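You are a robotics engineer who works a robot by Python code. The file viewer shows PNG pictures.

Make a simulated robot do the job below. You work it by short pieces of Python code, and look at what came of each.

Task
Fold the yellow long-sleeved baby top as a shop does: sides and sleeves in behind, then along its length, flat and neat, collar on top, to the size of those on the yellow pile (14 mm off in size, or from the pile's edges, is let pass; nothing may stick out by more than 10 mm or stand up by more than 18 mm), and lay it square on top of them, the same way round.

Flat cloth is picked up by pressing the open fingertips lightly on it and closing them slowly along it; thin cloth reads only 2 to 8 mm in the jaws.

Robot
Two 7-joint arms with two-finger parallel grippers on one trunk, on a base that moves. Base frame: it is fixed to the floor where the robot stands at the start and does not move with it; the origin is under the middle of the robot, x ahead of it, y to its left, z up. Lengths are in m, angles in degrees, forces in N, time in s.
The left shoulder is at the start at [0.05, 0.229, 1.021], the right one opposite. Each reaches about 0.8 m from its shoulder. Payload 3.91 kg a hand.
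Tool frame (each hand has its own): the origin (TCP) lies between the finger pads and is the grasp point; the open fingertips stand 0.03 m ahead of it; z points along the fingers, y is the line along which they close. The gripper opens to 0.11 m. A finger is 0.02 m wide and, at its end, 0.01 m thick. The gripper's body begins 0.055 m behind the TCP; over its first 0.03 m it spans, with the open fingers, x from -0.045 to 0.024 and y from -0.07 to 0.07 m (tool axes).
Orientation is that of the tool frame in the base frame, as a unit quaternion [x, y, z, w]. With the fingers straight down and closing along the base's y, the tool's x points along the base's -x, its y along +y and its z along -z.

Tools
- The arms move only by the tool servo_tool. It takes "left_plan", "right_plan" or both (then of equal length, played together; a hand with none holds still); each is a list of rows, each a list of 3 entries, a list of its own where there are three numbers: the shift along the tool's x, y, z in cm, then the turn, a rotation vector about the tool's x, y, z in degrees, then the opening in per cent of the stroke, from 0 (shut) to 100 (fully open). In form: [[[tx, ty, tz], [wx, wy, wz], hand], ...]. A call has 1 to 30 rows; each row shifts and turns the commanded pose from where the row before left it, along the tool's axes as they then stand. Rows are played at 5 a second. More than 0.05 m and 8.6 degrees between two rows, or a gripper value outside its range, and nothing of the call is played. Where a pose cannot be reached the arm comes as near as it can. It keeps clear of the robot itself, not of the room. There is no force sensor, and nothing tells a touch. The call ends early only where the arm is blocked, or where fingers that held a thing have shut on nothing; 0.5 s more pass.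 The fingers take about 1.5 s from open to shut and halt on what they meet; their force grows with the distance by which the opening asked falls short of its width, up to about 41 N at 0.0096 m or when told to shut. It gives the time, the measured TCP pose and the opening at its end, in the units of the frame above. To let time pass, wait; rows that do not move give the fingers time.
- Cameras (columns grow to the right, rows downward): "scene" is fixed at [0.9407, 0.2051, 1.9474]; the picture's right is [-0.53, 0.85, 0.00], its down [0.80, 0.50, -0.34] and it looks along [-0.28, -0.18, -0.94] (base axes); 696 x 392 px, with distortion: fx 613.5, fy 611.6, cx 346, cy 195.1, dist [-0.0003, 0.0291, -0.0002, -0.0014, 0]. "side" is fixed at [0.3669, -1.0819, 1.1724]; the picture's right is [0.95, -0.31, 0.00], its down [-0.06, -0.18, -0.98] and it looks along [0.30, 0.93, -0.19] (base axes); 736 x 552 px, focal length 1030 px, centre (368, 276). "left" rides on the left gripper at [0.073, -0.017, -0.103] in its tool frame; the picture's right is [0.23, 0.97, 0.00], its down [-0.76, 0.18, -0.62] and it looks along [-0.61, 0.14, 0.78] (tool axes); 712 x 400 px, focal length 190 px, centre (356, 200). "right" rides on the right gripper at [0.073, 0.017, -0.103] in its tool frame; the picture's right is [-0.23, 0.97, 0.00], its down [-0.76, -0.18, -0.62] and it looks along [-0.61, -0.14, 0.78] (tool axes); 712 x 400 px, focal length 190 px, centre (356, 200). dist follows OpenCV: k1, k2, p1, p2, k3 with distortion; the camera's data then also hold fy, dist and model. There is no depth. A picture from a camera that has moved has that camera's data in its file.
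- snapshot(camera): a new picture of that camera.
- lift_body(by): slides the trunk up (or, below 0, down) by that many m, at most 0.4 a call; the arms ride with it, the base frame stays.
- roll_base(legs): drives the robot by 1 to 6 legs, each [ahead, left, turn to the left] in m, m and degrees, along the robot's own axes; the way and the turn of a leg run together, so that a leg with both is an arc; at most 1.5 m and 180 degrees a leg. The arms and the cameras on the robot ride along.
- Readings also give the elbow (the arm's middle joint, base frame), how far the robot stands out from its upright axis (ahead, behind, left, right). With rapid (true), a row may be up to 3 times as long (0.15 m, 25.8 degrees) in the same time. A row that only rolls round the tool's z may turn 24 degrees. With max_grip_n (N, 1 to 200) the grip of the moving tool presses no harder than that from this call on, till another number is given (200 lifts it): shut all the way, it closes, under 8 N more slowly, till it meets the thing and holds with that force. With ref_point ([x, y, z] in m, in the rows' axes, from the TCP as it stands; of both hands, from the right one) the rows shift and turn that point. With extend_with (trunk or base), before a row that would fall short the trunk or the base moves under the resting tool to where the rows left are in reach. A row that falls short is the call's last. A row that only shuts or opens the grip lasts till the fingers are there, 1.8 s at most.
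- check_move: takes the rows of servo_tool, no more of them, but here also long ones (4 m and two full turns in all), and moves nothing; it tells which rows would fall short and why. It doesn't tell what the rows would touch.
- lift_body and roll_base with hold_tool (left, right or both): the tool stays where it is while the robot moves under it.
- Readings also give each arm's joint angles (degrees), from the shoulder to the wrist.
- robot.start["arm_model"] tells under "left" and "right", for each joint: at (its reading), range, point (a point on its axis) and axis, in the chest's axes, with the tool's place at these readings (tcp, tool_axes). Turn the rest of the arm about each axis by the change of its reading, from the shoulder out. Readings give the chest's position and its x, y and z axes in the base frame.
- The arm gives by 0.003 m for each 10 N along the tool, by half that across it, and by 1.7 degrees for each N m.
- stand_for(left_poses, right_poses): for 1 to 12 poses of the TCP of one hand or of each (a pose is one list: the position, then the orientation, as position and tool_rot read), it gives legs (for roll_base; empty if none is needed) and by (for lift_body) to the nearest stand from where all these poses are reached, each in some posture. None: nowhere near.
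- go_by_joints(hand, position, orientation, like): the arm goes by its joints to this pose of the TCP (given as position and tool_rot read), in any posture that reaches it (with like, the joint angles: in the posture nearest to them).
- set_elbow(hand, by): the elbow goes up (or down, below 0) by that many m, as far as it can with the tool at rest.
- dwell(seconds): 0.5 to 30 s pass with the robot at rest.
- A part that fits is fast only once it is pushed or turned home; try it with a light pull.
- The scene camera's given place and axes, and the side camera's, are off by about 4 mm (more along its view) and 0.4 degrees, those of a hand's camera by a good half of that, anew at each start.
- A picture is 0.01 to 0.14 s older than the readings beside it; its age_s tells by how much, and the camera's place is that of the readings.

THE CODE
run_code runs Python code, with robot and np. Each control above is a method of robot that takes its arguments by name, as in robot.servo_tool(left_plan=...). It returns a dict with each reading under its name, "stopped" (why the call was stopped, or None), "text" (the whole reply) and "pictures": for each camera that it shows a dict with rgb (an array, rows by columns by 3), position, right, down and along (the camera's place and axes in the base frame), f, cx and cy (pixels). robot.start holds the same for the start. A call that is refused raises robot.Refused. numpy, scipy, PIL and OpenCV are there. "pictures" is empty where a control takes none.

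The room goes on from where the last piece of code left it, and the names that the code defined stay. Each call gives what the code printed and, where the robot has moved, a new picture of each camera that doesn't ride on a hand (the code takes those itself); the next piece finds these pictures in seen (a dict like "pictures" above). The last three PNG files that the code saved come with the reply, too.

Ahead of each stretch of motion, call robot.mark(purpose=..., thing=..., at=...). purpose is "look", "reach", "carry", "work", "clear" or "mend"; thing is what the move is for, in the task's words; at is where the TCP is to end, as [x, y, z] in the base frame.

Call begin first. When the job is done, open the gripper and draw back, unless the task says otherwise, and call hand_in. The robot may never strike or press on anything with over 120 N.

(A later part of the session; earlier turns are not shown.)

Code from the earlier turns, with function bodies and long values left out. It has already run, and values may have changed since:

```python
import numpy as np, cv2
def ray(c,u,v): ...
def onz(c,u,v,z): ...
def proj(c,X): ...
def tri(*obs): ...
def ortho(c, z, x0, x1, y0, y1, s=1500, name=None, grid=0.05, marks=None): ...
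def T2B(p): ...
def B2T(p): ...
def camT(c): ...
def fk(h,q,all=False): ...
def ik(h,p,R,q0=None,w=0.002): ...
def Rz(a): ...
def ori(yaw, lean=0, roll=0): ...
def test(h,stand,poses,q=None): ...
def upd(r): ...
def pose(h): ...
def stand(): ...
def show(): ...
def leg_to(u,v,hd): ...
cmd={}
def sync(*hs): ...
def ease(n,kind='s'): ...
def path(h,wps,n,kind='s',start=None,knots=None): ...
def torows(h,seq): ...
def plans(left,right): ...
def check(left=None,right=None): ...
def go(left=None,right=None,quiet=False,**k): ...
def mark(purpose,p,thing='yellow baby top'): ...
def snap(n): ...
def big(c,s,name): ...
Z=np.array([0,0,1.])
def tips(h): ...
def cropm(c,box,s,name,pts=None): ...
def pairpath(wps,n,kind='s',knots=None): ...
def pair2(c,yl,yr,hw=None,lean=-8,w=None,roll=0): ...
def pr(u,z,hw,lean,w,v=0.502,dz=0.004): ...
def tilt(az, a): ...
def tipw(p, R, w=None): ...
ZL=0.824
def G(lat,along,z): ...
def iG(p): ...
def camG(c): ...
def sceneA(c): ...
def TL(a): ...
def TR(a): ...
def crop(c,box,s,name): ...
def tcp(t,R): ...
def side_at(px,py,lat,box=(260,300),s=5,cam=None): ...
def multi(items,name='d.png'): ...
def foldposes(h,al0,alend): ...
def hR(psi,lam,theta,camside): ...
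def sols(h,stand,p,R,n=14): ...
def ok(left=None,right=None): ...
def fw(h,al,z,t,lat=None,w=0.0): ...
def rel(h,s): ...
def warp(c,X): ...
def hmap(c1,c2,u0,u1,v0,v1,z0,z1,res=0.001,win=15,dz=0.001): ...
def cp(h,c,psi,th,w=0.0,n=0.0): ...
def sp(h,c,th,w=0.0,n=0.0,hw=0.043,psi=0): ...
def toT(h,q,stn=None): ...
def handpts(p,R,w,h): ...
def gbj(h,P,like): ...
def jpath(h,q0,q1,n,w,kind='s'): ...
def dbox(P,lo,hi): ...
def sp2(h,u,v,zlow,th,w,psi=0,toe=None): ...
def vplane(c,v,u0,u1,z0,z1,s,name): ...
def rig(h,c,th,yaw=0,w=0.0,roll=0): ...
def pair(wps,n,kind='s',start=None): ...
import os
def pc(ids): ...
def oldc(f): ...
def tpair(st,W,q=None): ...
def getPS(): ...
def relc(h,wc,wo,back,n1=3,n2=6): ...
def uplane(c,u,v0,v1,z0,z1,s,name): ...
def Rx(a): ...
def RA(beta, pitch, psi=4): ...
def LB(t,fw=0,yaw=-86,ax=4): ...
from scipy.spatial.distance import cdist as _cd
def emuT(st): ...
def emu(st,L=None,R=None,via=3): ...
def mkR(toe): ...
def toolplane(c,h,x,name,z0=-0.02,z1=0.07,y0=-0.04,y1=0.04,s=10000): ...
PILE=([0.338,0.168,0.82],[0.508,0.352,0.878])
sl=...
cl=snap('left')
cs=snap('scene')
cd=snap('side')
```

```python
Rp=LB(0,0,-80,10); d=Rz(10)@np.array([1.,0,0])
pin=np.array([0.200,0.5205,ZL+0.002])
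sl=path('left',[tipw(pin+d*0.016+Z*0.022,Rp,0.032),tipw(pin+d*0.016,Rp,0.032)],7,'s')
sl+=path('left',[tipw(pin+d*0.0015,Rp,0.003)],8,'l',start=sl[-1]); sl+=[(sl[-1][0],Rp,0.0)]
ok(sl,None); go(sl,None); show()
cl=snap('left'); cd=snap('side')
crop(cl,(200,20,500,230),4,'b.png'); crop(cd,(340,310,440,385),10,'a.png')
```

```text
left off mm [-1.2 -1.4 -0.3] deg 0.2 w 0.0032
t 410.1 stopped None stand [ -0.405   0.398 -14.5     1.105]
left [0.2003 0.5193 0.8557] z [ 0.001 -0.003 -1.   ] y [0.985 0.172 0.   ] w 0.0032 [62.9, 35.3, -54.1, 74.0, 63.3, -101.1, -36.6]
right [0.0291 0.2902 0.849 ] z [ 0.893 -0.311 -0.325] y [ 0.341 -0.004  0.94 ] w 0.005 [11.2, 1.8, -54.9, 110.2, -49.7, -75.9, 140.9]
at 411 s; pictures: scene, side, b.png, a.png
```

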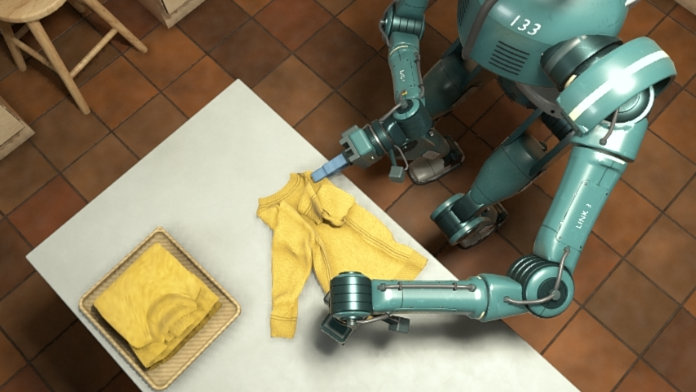

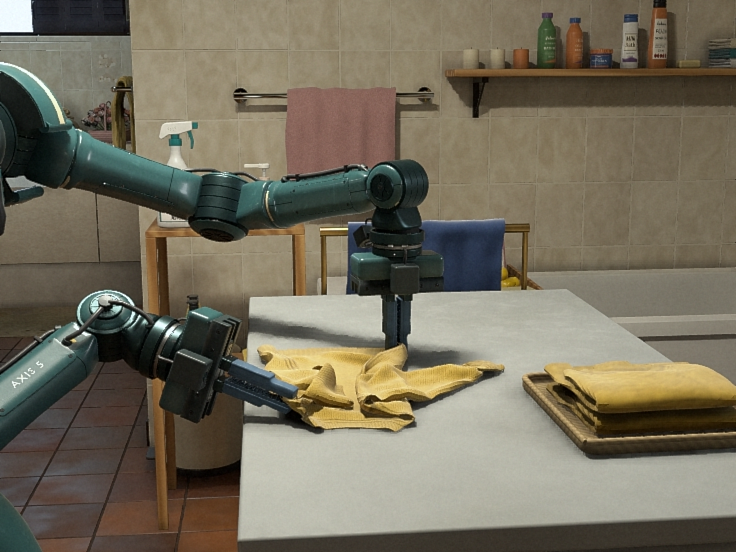

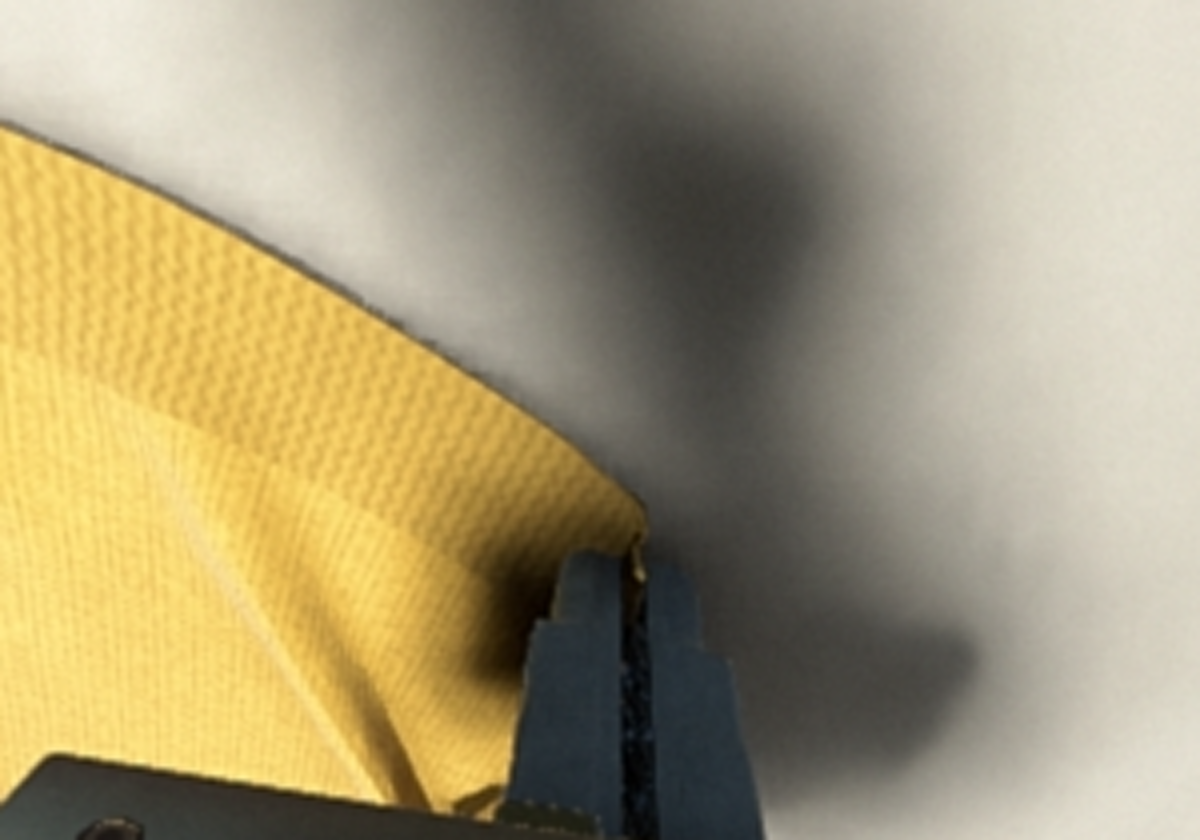

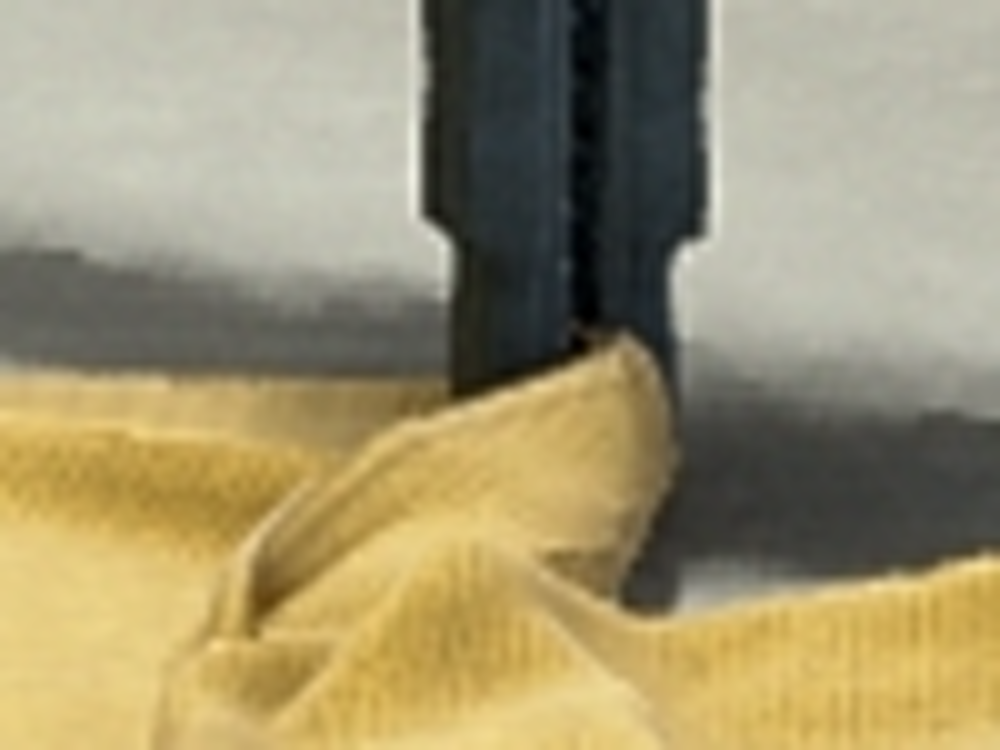

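```python
def LH(fw,ax): return LB(0,fw,ax-90,ax)
sl=path('left',[tipw((0.202,0.539,ZL+0.007),LH(0,4),0.0),tipw((0.193,0.546,ZL+0.018),LH(10,3),0.0),tipw((0.174,0.546,ZL+0.022),LH(27,3),0.0),tipw((0.159,0.544,ZL+0.016),LH(41,3),0.0)],16,'s',knots=[0.27,0.5,0.76,1])
ok(sl,None); mark('work',sl[-1][0],'far side of the yellow baby top'); go(sl,None); show()
cl=snap('left'); cs=snap('scene'); cd=snap('side')
big(cl,2,'b.png'); crop(cd,(230,300,560,450),5,'a.png'); ortho(sceneA(cs),0.83,-0.02,0.38,0.20,0.60,2800,'c.png',grid=0.02)
```

```text
left off mm [-0.7 -0.5 -0.8] deg 0.3 w 0.0031
t 415.3 stopped None stand [ -0.405   0.398 -14.5     1.105]
left [0.1387 0.5424 0.8618] z [ 0.652  0.035 -0.758] y [0.756 0.041 0.653] w 0.0031 [46.4, 55.8, -58.5, 120.4, 27.9, -84.3, -15.8]
right [0.0292 0.2902 0.8489] z [ 0.893 -0.311 -0.325] y [ 0.341 -0.004  0.94 ] w 0.005 [11.2, 1.9, -54.9, 110.2, -49.7, -75.9, 140.9]
at 415 s; pictures: scene, side, b.png, a.png, c.png
```

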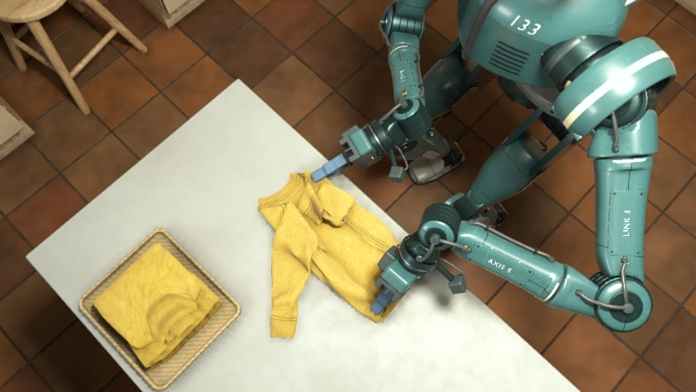

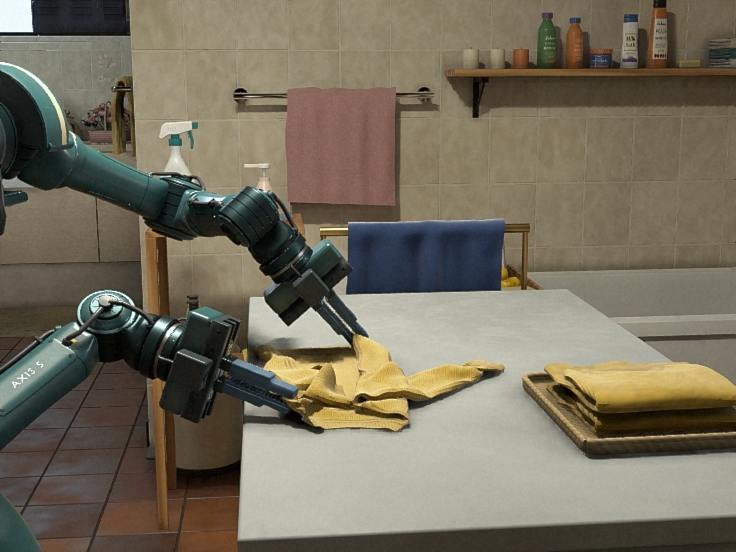

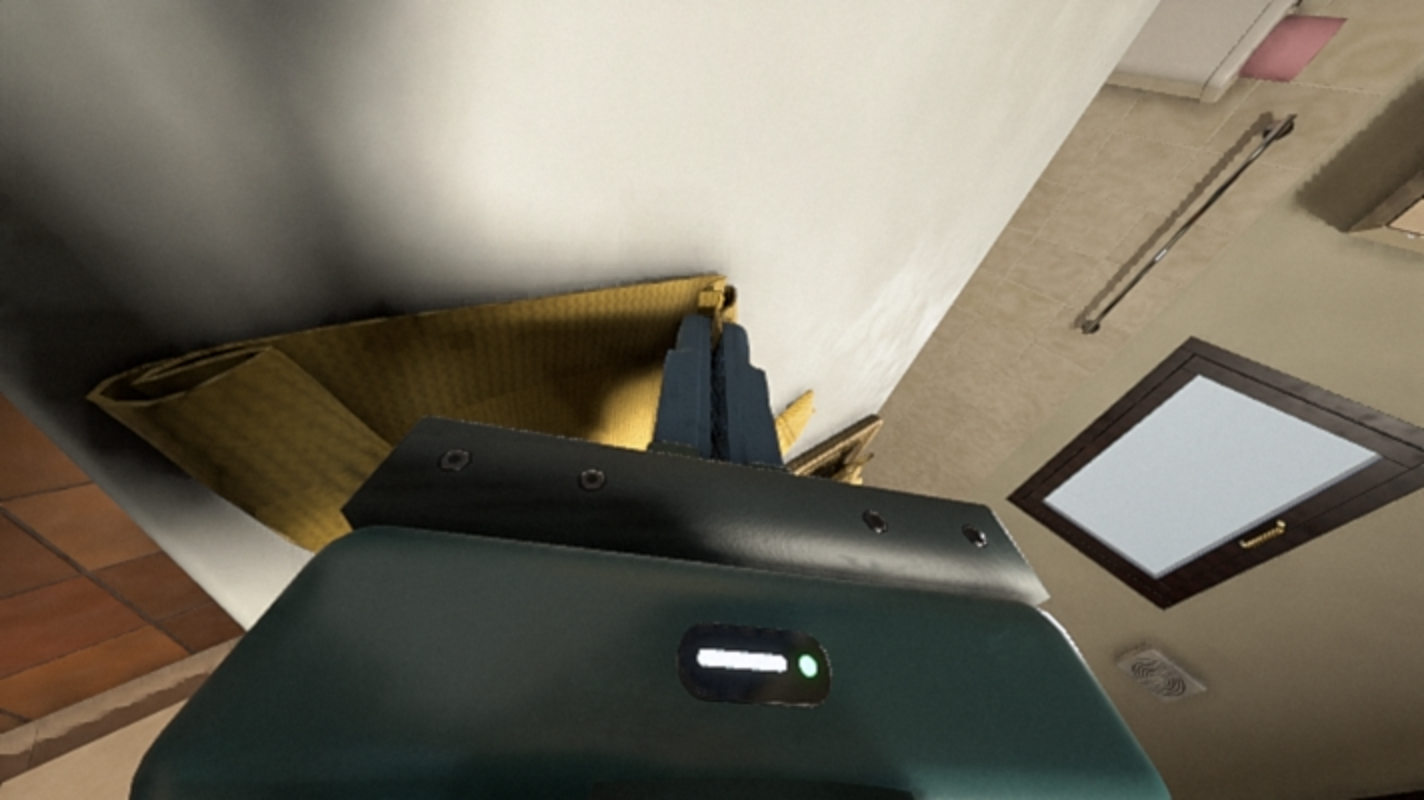

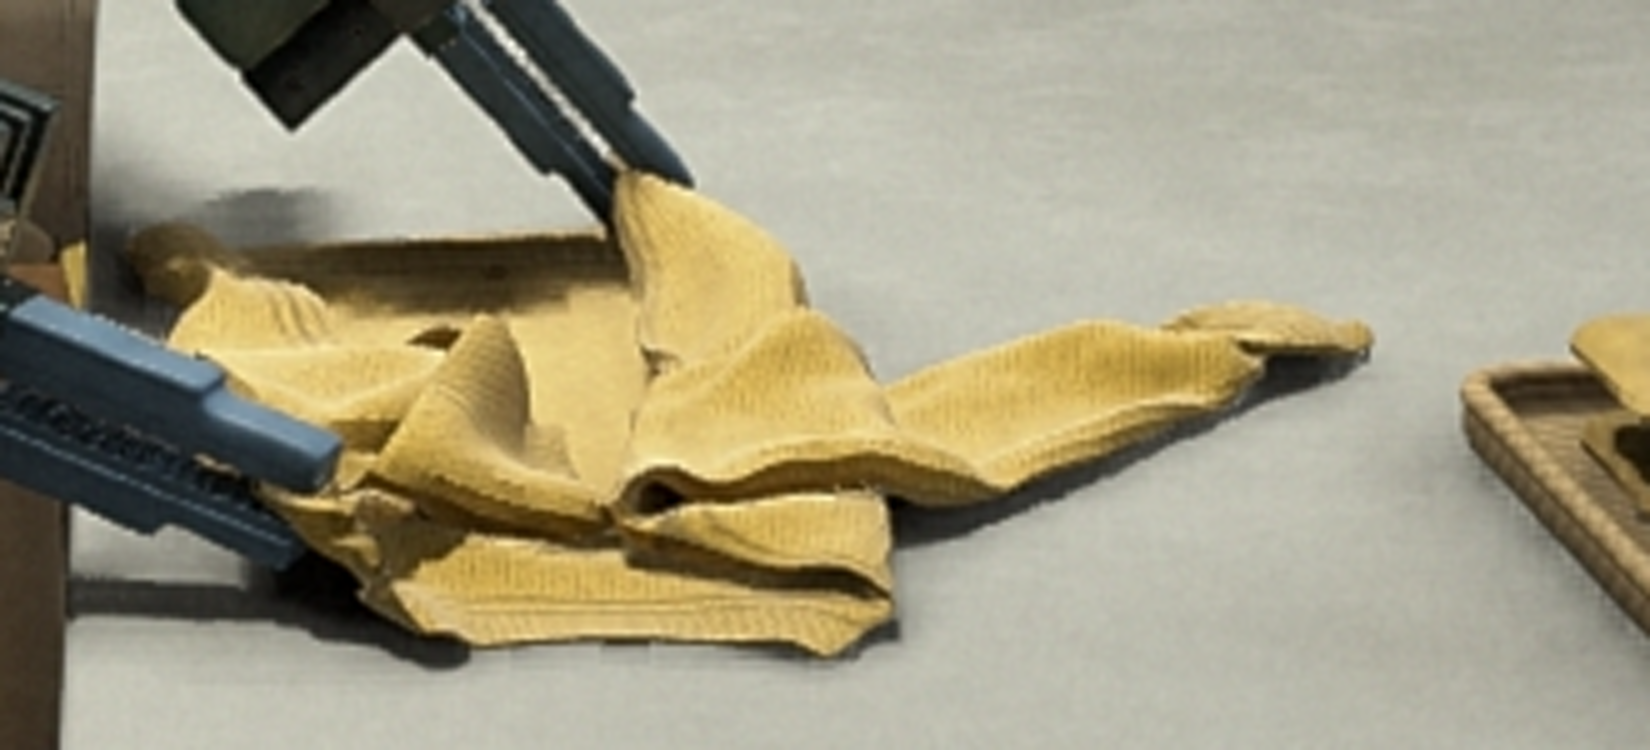

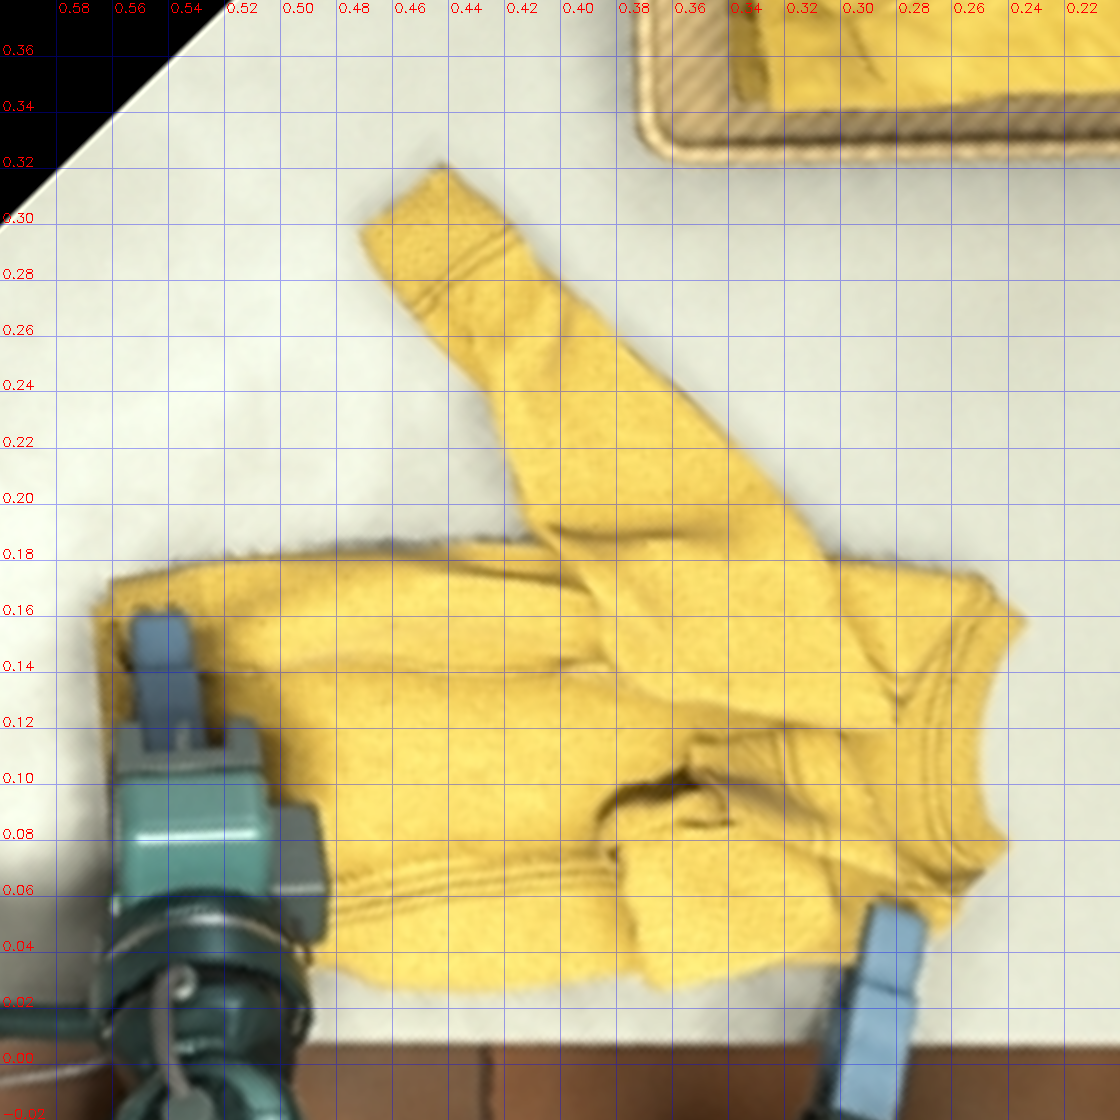

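```python
R1=LH(44,3); dn=-R1[:,1]*(1 if R1[2,1]>0 else -1)
t0=np.array([0.155,0.544,ZL+0.015])
sl=path('left',[tipw(t0,R1,0.0)],2,'s')
sl+=path('left',[tipw(t0-dn*0.002,R1,0.014)],3,'l',start=sl[-1])
sl+=path('left',[tipw((0.137,0.544,ZL+0.028),LH(40,3),0.014),tipw((0.135,0.544,ZL+0.042),LH(25,3),0.012),tipw((0.160,0.544,ZL+0.036),LH(8,3),0.004)],10,'s',start=sl[-1])
ok(sl,None); mark('clear',sl[-1][0],'far side of the yellow baby top'); go(sl,None); show()
cl=snap('left'); cs=snap('scene'); cd=snap('side')
big(cl,2,'b.png'); crop(cd,(230,300,560,450),5,'a.png')
```

```text
left off mm [-1.3 -0.6 -0.4] deg 0.2 w 0.0043
t 419.7 stopped None stand [ -0.405   0.398 -14.5     1.105]
left [0.1546 0.5432 0.8893] z [ 0.139  0.004 -0.99 ] y [0.989 0.049 0.139] w 0.0043 [58.9, 46.8, -51.6, 97.1, 63.7, -101.7, -33.9]
right [0.0292 0.2903 0.849 ] z [ 0.893 -0.311 -0.325] y [ 0.341 -0.004  0.94 ] w 0.005 [11.2, 1.8, -54.9, 110.2, -49.7, -75.9, 140.9]
at 420 s; pictures: scene, side, b.png, a.png
```

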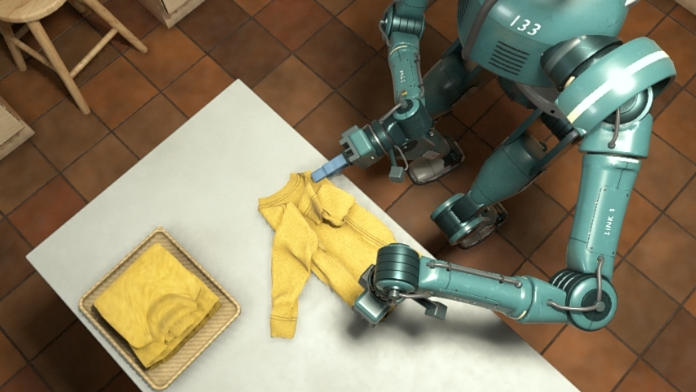

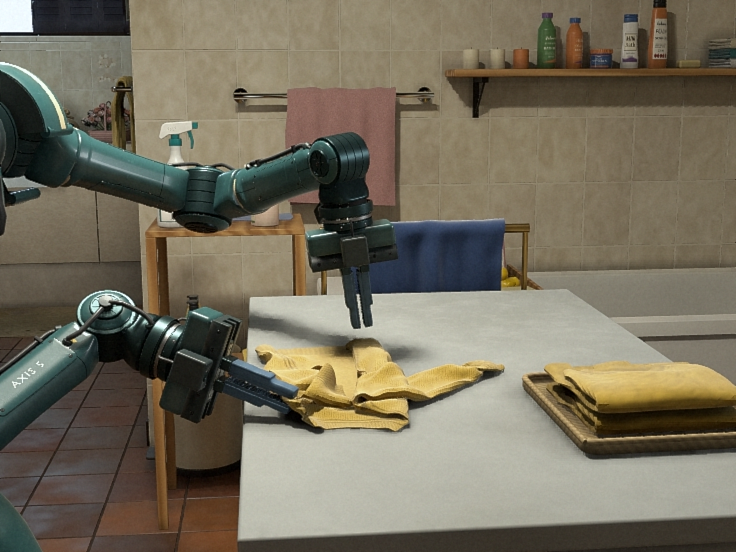

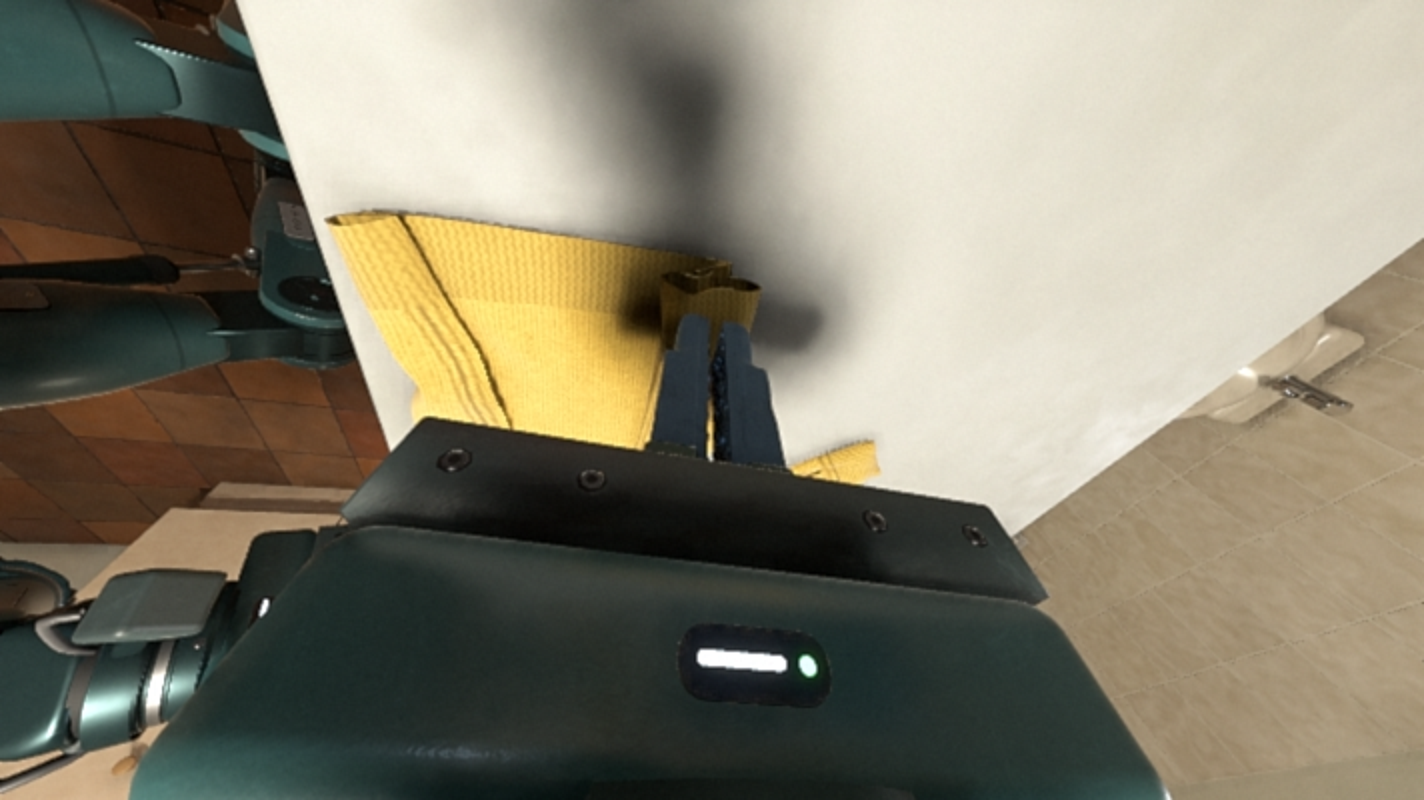

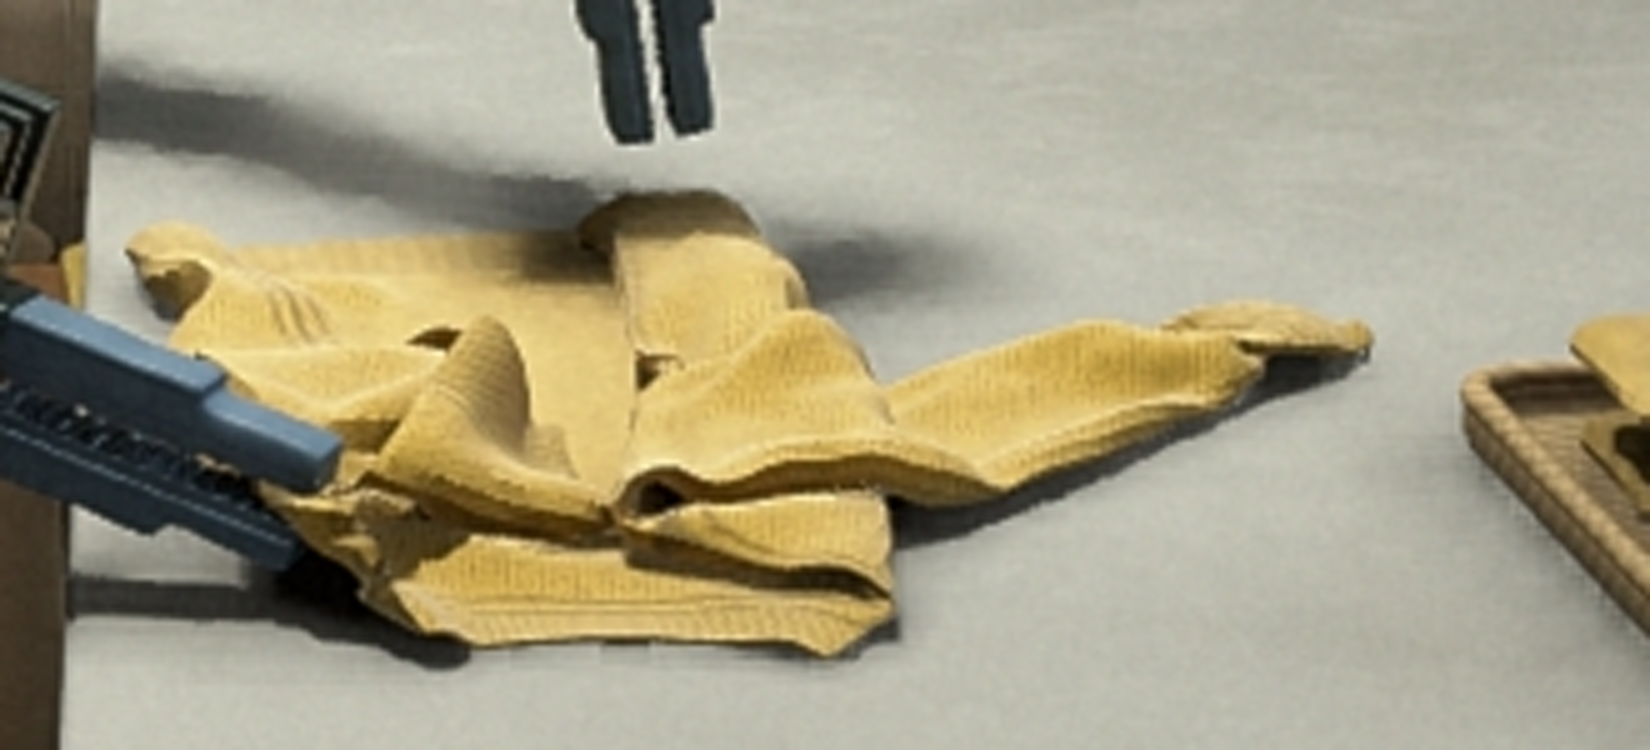

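```python
crop(cl,(310,110,400,180),14,'a.png'); vplane(cl,0.562,0.0,0.2,0.81,0.87,7000,'b.png'); ortho(cl,0.832,0.0,0.21,0.44,0.59,5000,'c.png',grid=0.01)
```

```text
at 420 s; pictures: a.png, b.png, c.png
```

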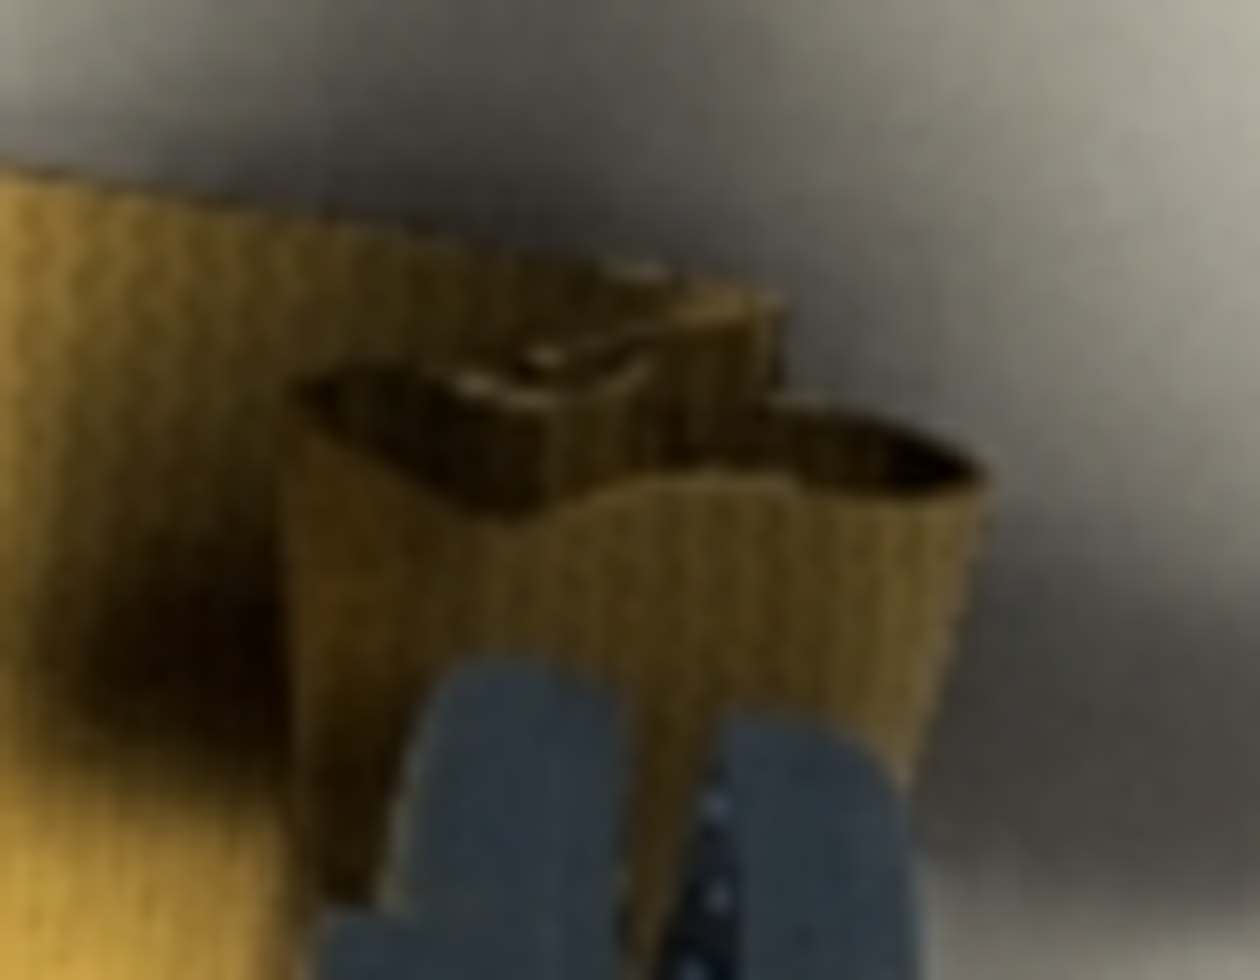

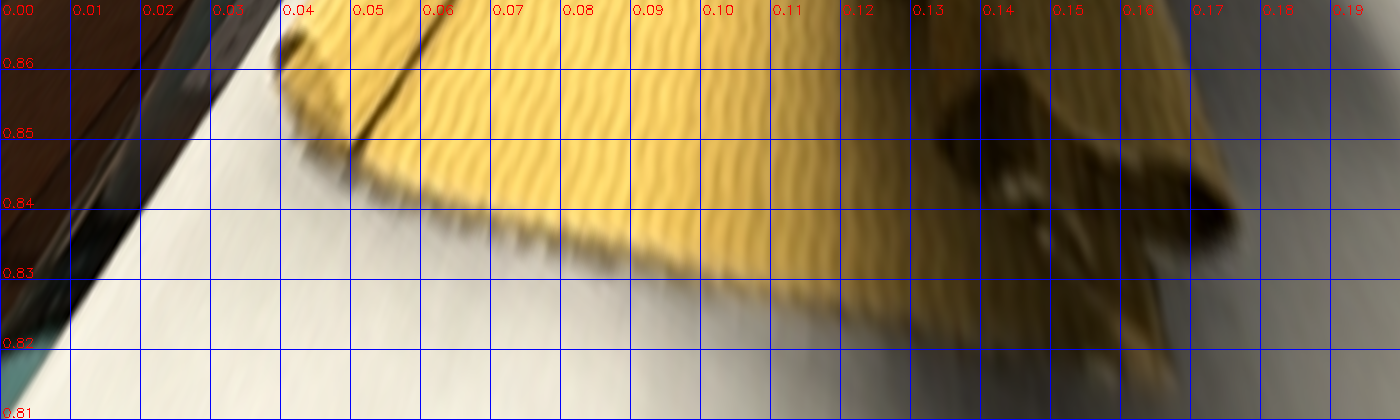

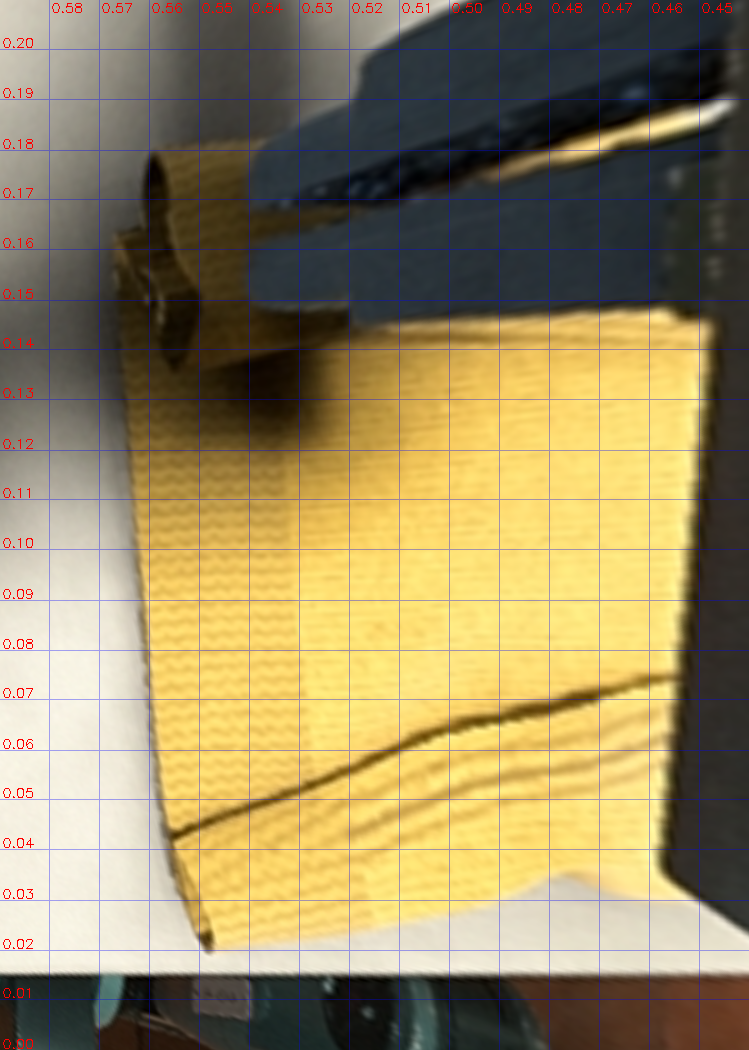

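```python
Rc=LH(3,42); d=Rz(42)@np.array([1.,0,0]); pin=np.array([0.279,0.430,ZL+0.003])
sl=path('left',[tipw((0.235,0.485,ZL+0.055),LH(6,25),0.026),tipw(pin+d*0.014+Z*0.025,Rc,0.028),tipw(pin+d*0.014,Rc,0.028)],14,'s')
sl+=path('left',[tipw(pin+d*0.0015,Rc,0.003)],8,'l',start=sl[-1]); sl+=[(sl[-1][0],Rc,0.0)]
print(min(dbox(handpts(*a,'left'),*PILE) for a in sl))
ok(sl,None); mark('reach',sl[-1][0],'far cuff of the yellow baby top'); go(sl,None); show()
cl=snap('left'); cs=snap('scene'); cd=snap('side')
big(cl,2,'b.png'); crop(cd,(230,300,560,450),5,'a.png')
```

```text
0.059827900780574414
left off mm [-1.4 -0.6 -0.5] deg 0.2 w 0.0022
t 425.1 stopped None stand [ -0.405   0.398 -14.5     1.105]
left [0.2776 0.4293 0.8565] z [ 0.038  0.032 -0.999] y [0.741 0.67  0.049] w 0.0022 [76.7, 7.0, -54.2, 26.8, 51.0, -91.4, -18.9]
right [0.0291 0.2902 0.8491] z [ 0.893 -0.311 -0.325] y [ 0.341 -0.004  0.94 ] w 0.005 [11.2, 1.9, -54.9, 110.2, -49.7, -75.9, 140.9]
at 425 s; pictures: scene, side, b.png, a.png
```

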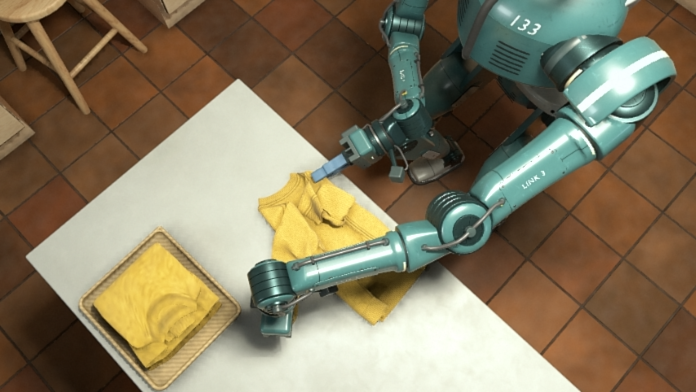

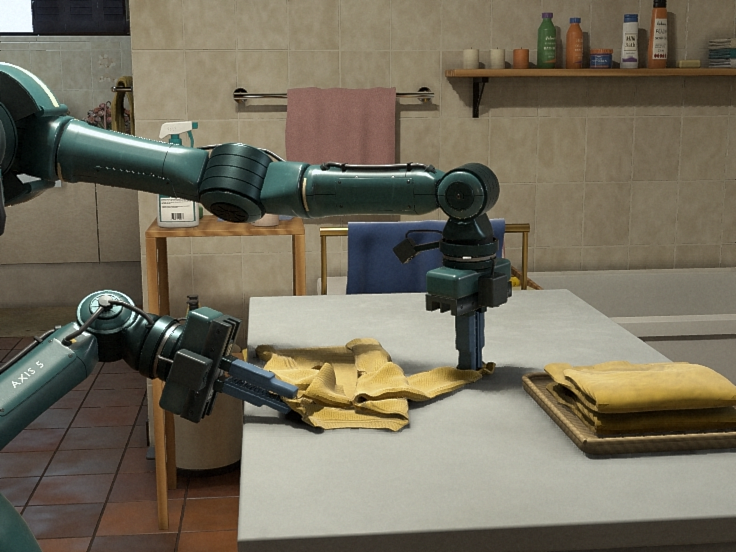

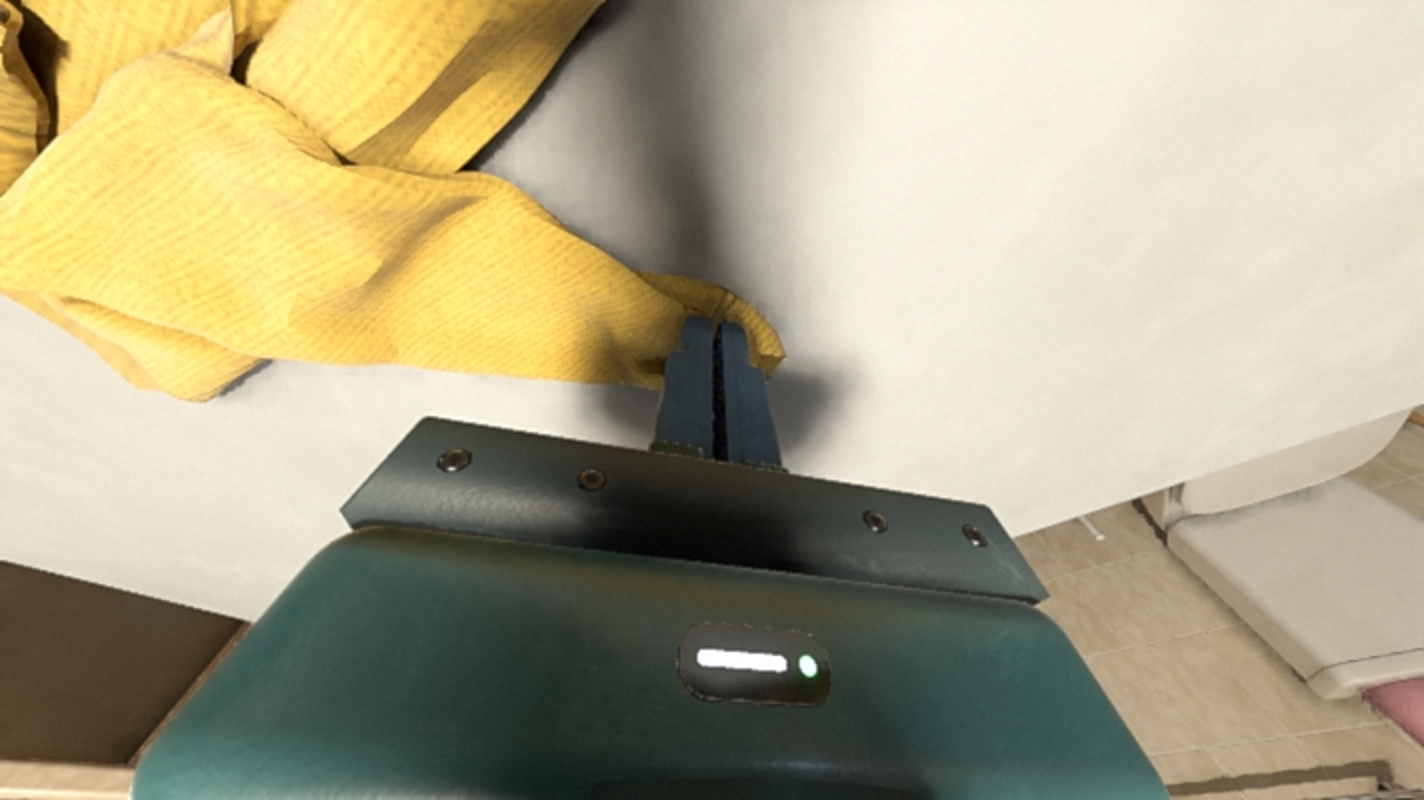

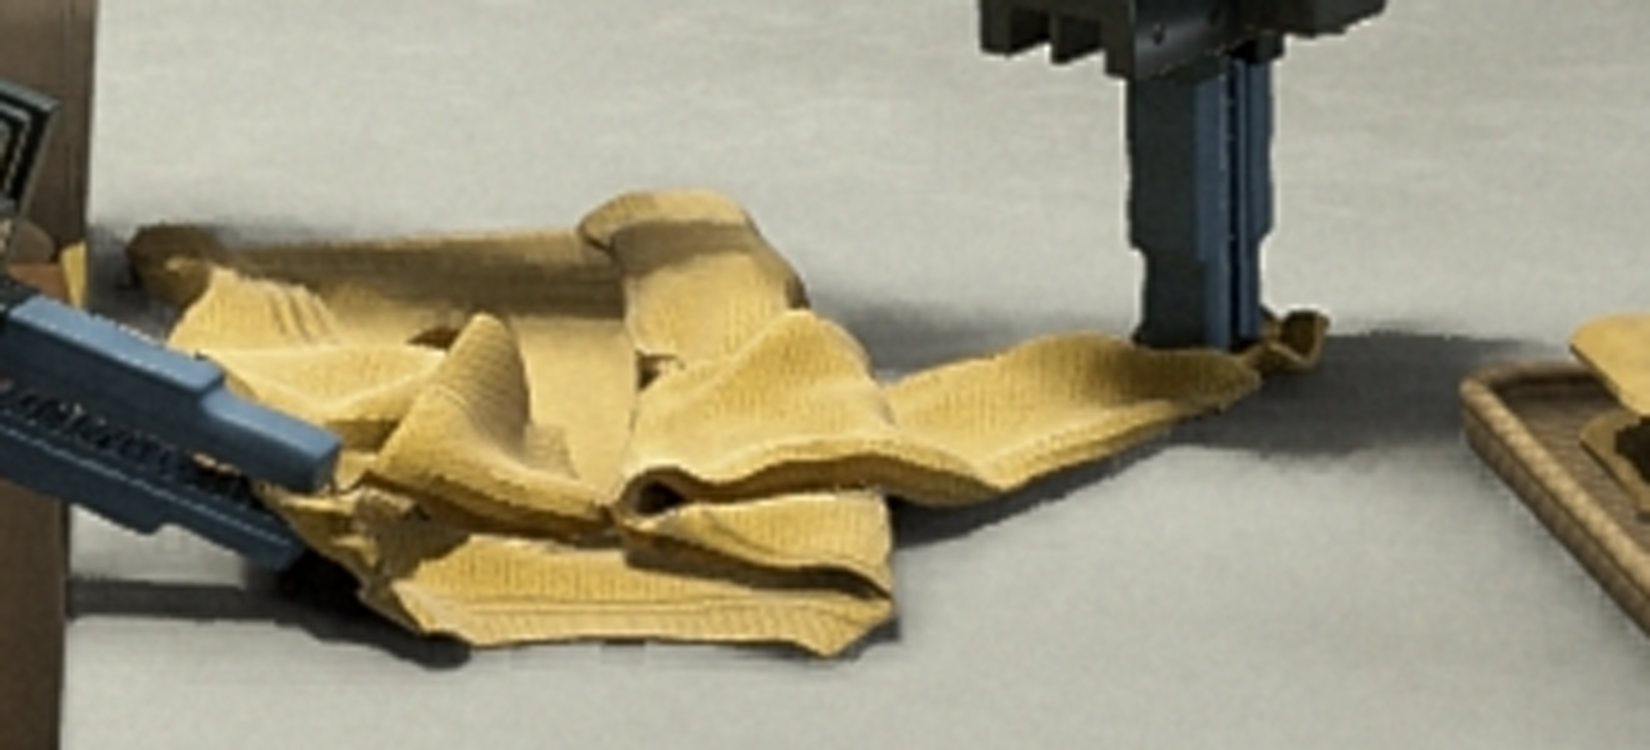

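```python
piv=np.array([0.12,0.28]); 
def sw(a,r,z,ax): return tipw((piv[0]+r*np.cos(np.radians(a)),piv[1]+r*np.sin(np.radians(a)),ZL+z),LH(0,ax),0.0)
sl=path('left',[sw(48,0.214,0.032,47),sw(63,0.211,0.048,63),sw(79,0.212,0.042,80),sw(89,0.212,0.024,90)],17,'s')
ok(sl,None); mark('work',sl[-1][0],'far sleeve of the yellow baby top'); go(sl,None); show()
cl=snap('left'); cs=snap('scene'); cd=snap('side')
big(cl,2,'b.png'); crop(cd,(230,300,560,450),5,'a.png'); ortho(sceneA(cs),0.835,-0.02,0.30,0.20,0.60,3200,'c.png',grid=0.02)
```

```text
left off mm [-1.5 -1.  -0.6] deg 0.3 w 0.0022
t 428.8 stopped None stand [ -0.405   0.398 -14.5     1.105]
left [0.1222 0.4909 0.8774] z [-0.006 -0.001 -1.   ] y [-0.001  1.    -0.001] w 0.0022 [63.3, 41.0, -59.3, 95.2, 71.1, -103.6, 61.2]
right [0.0292 0.2903 0.849 ] z [ 0.893 -0.311 -0.325] y [ 0.341 -0.004  0.94 ] w 0.005 [11.2, 1.8, -54.9, 110.2, -49.7, -76.0, 140.8]
at 429 s; pictures: scene, side, b.png, a.png, c.png
```

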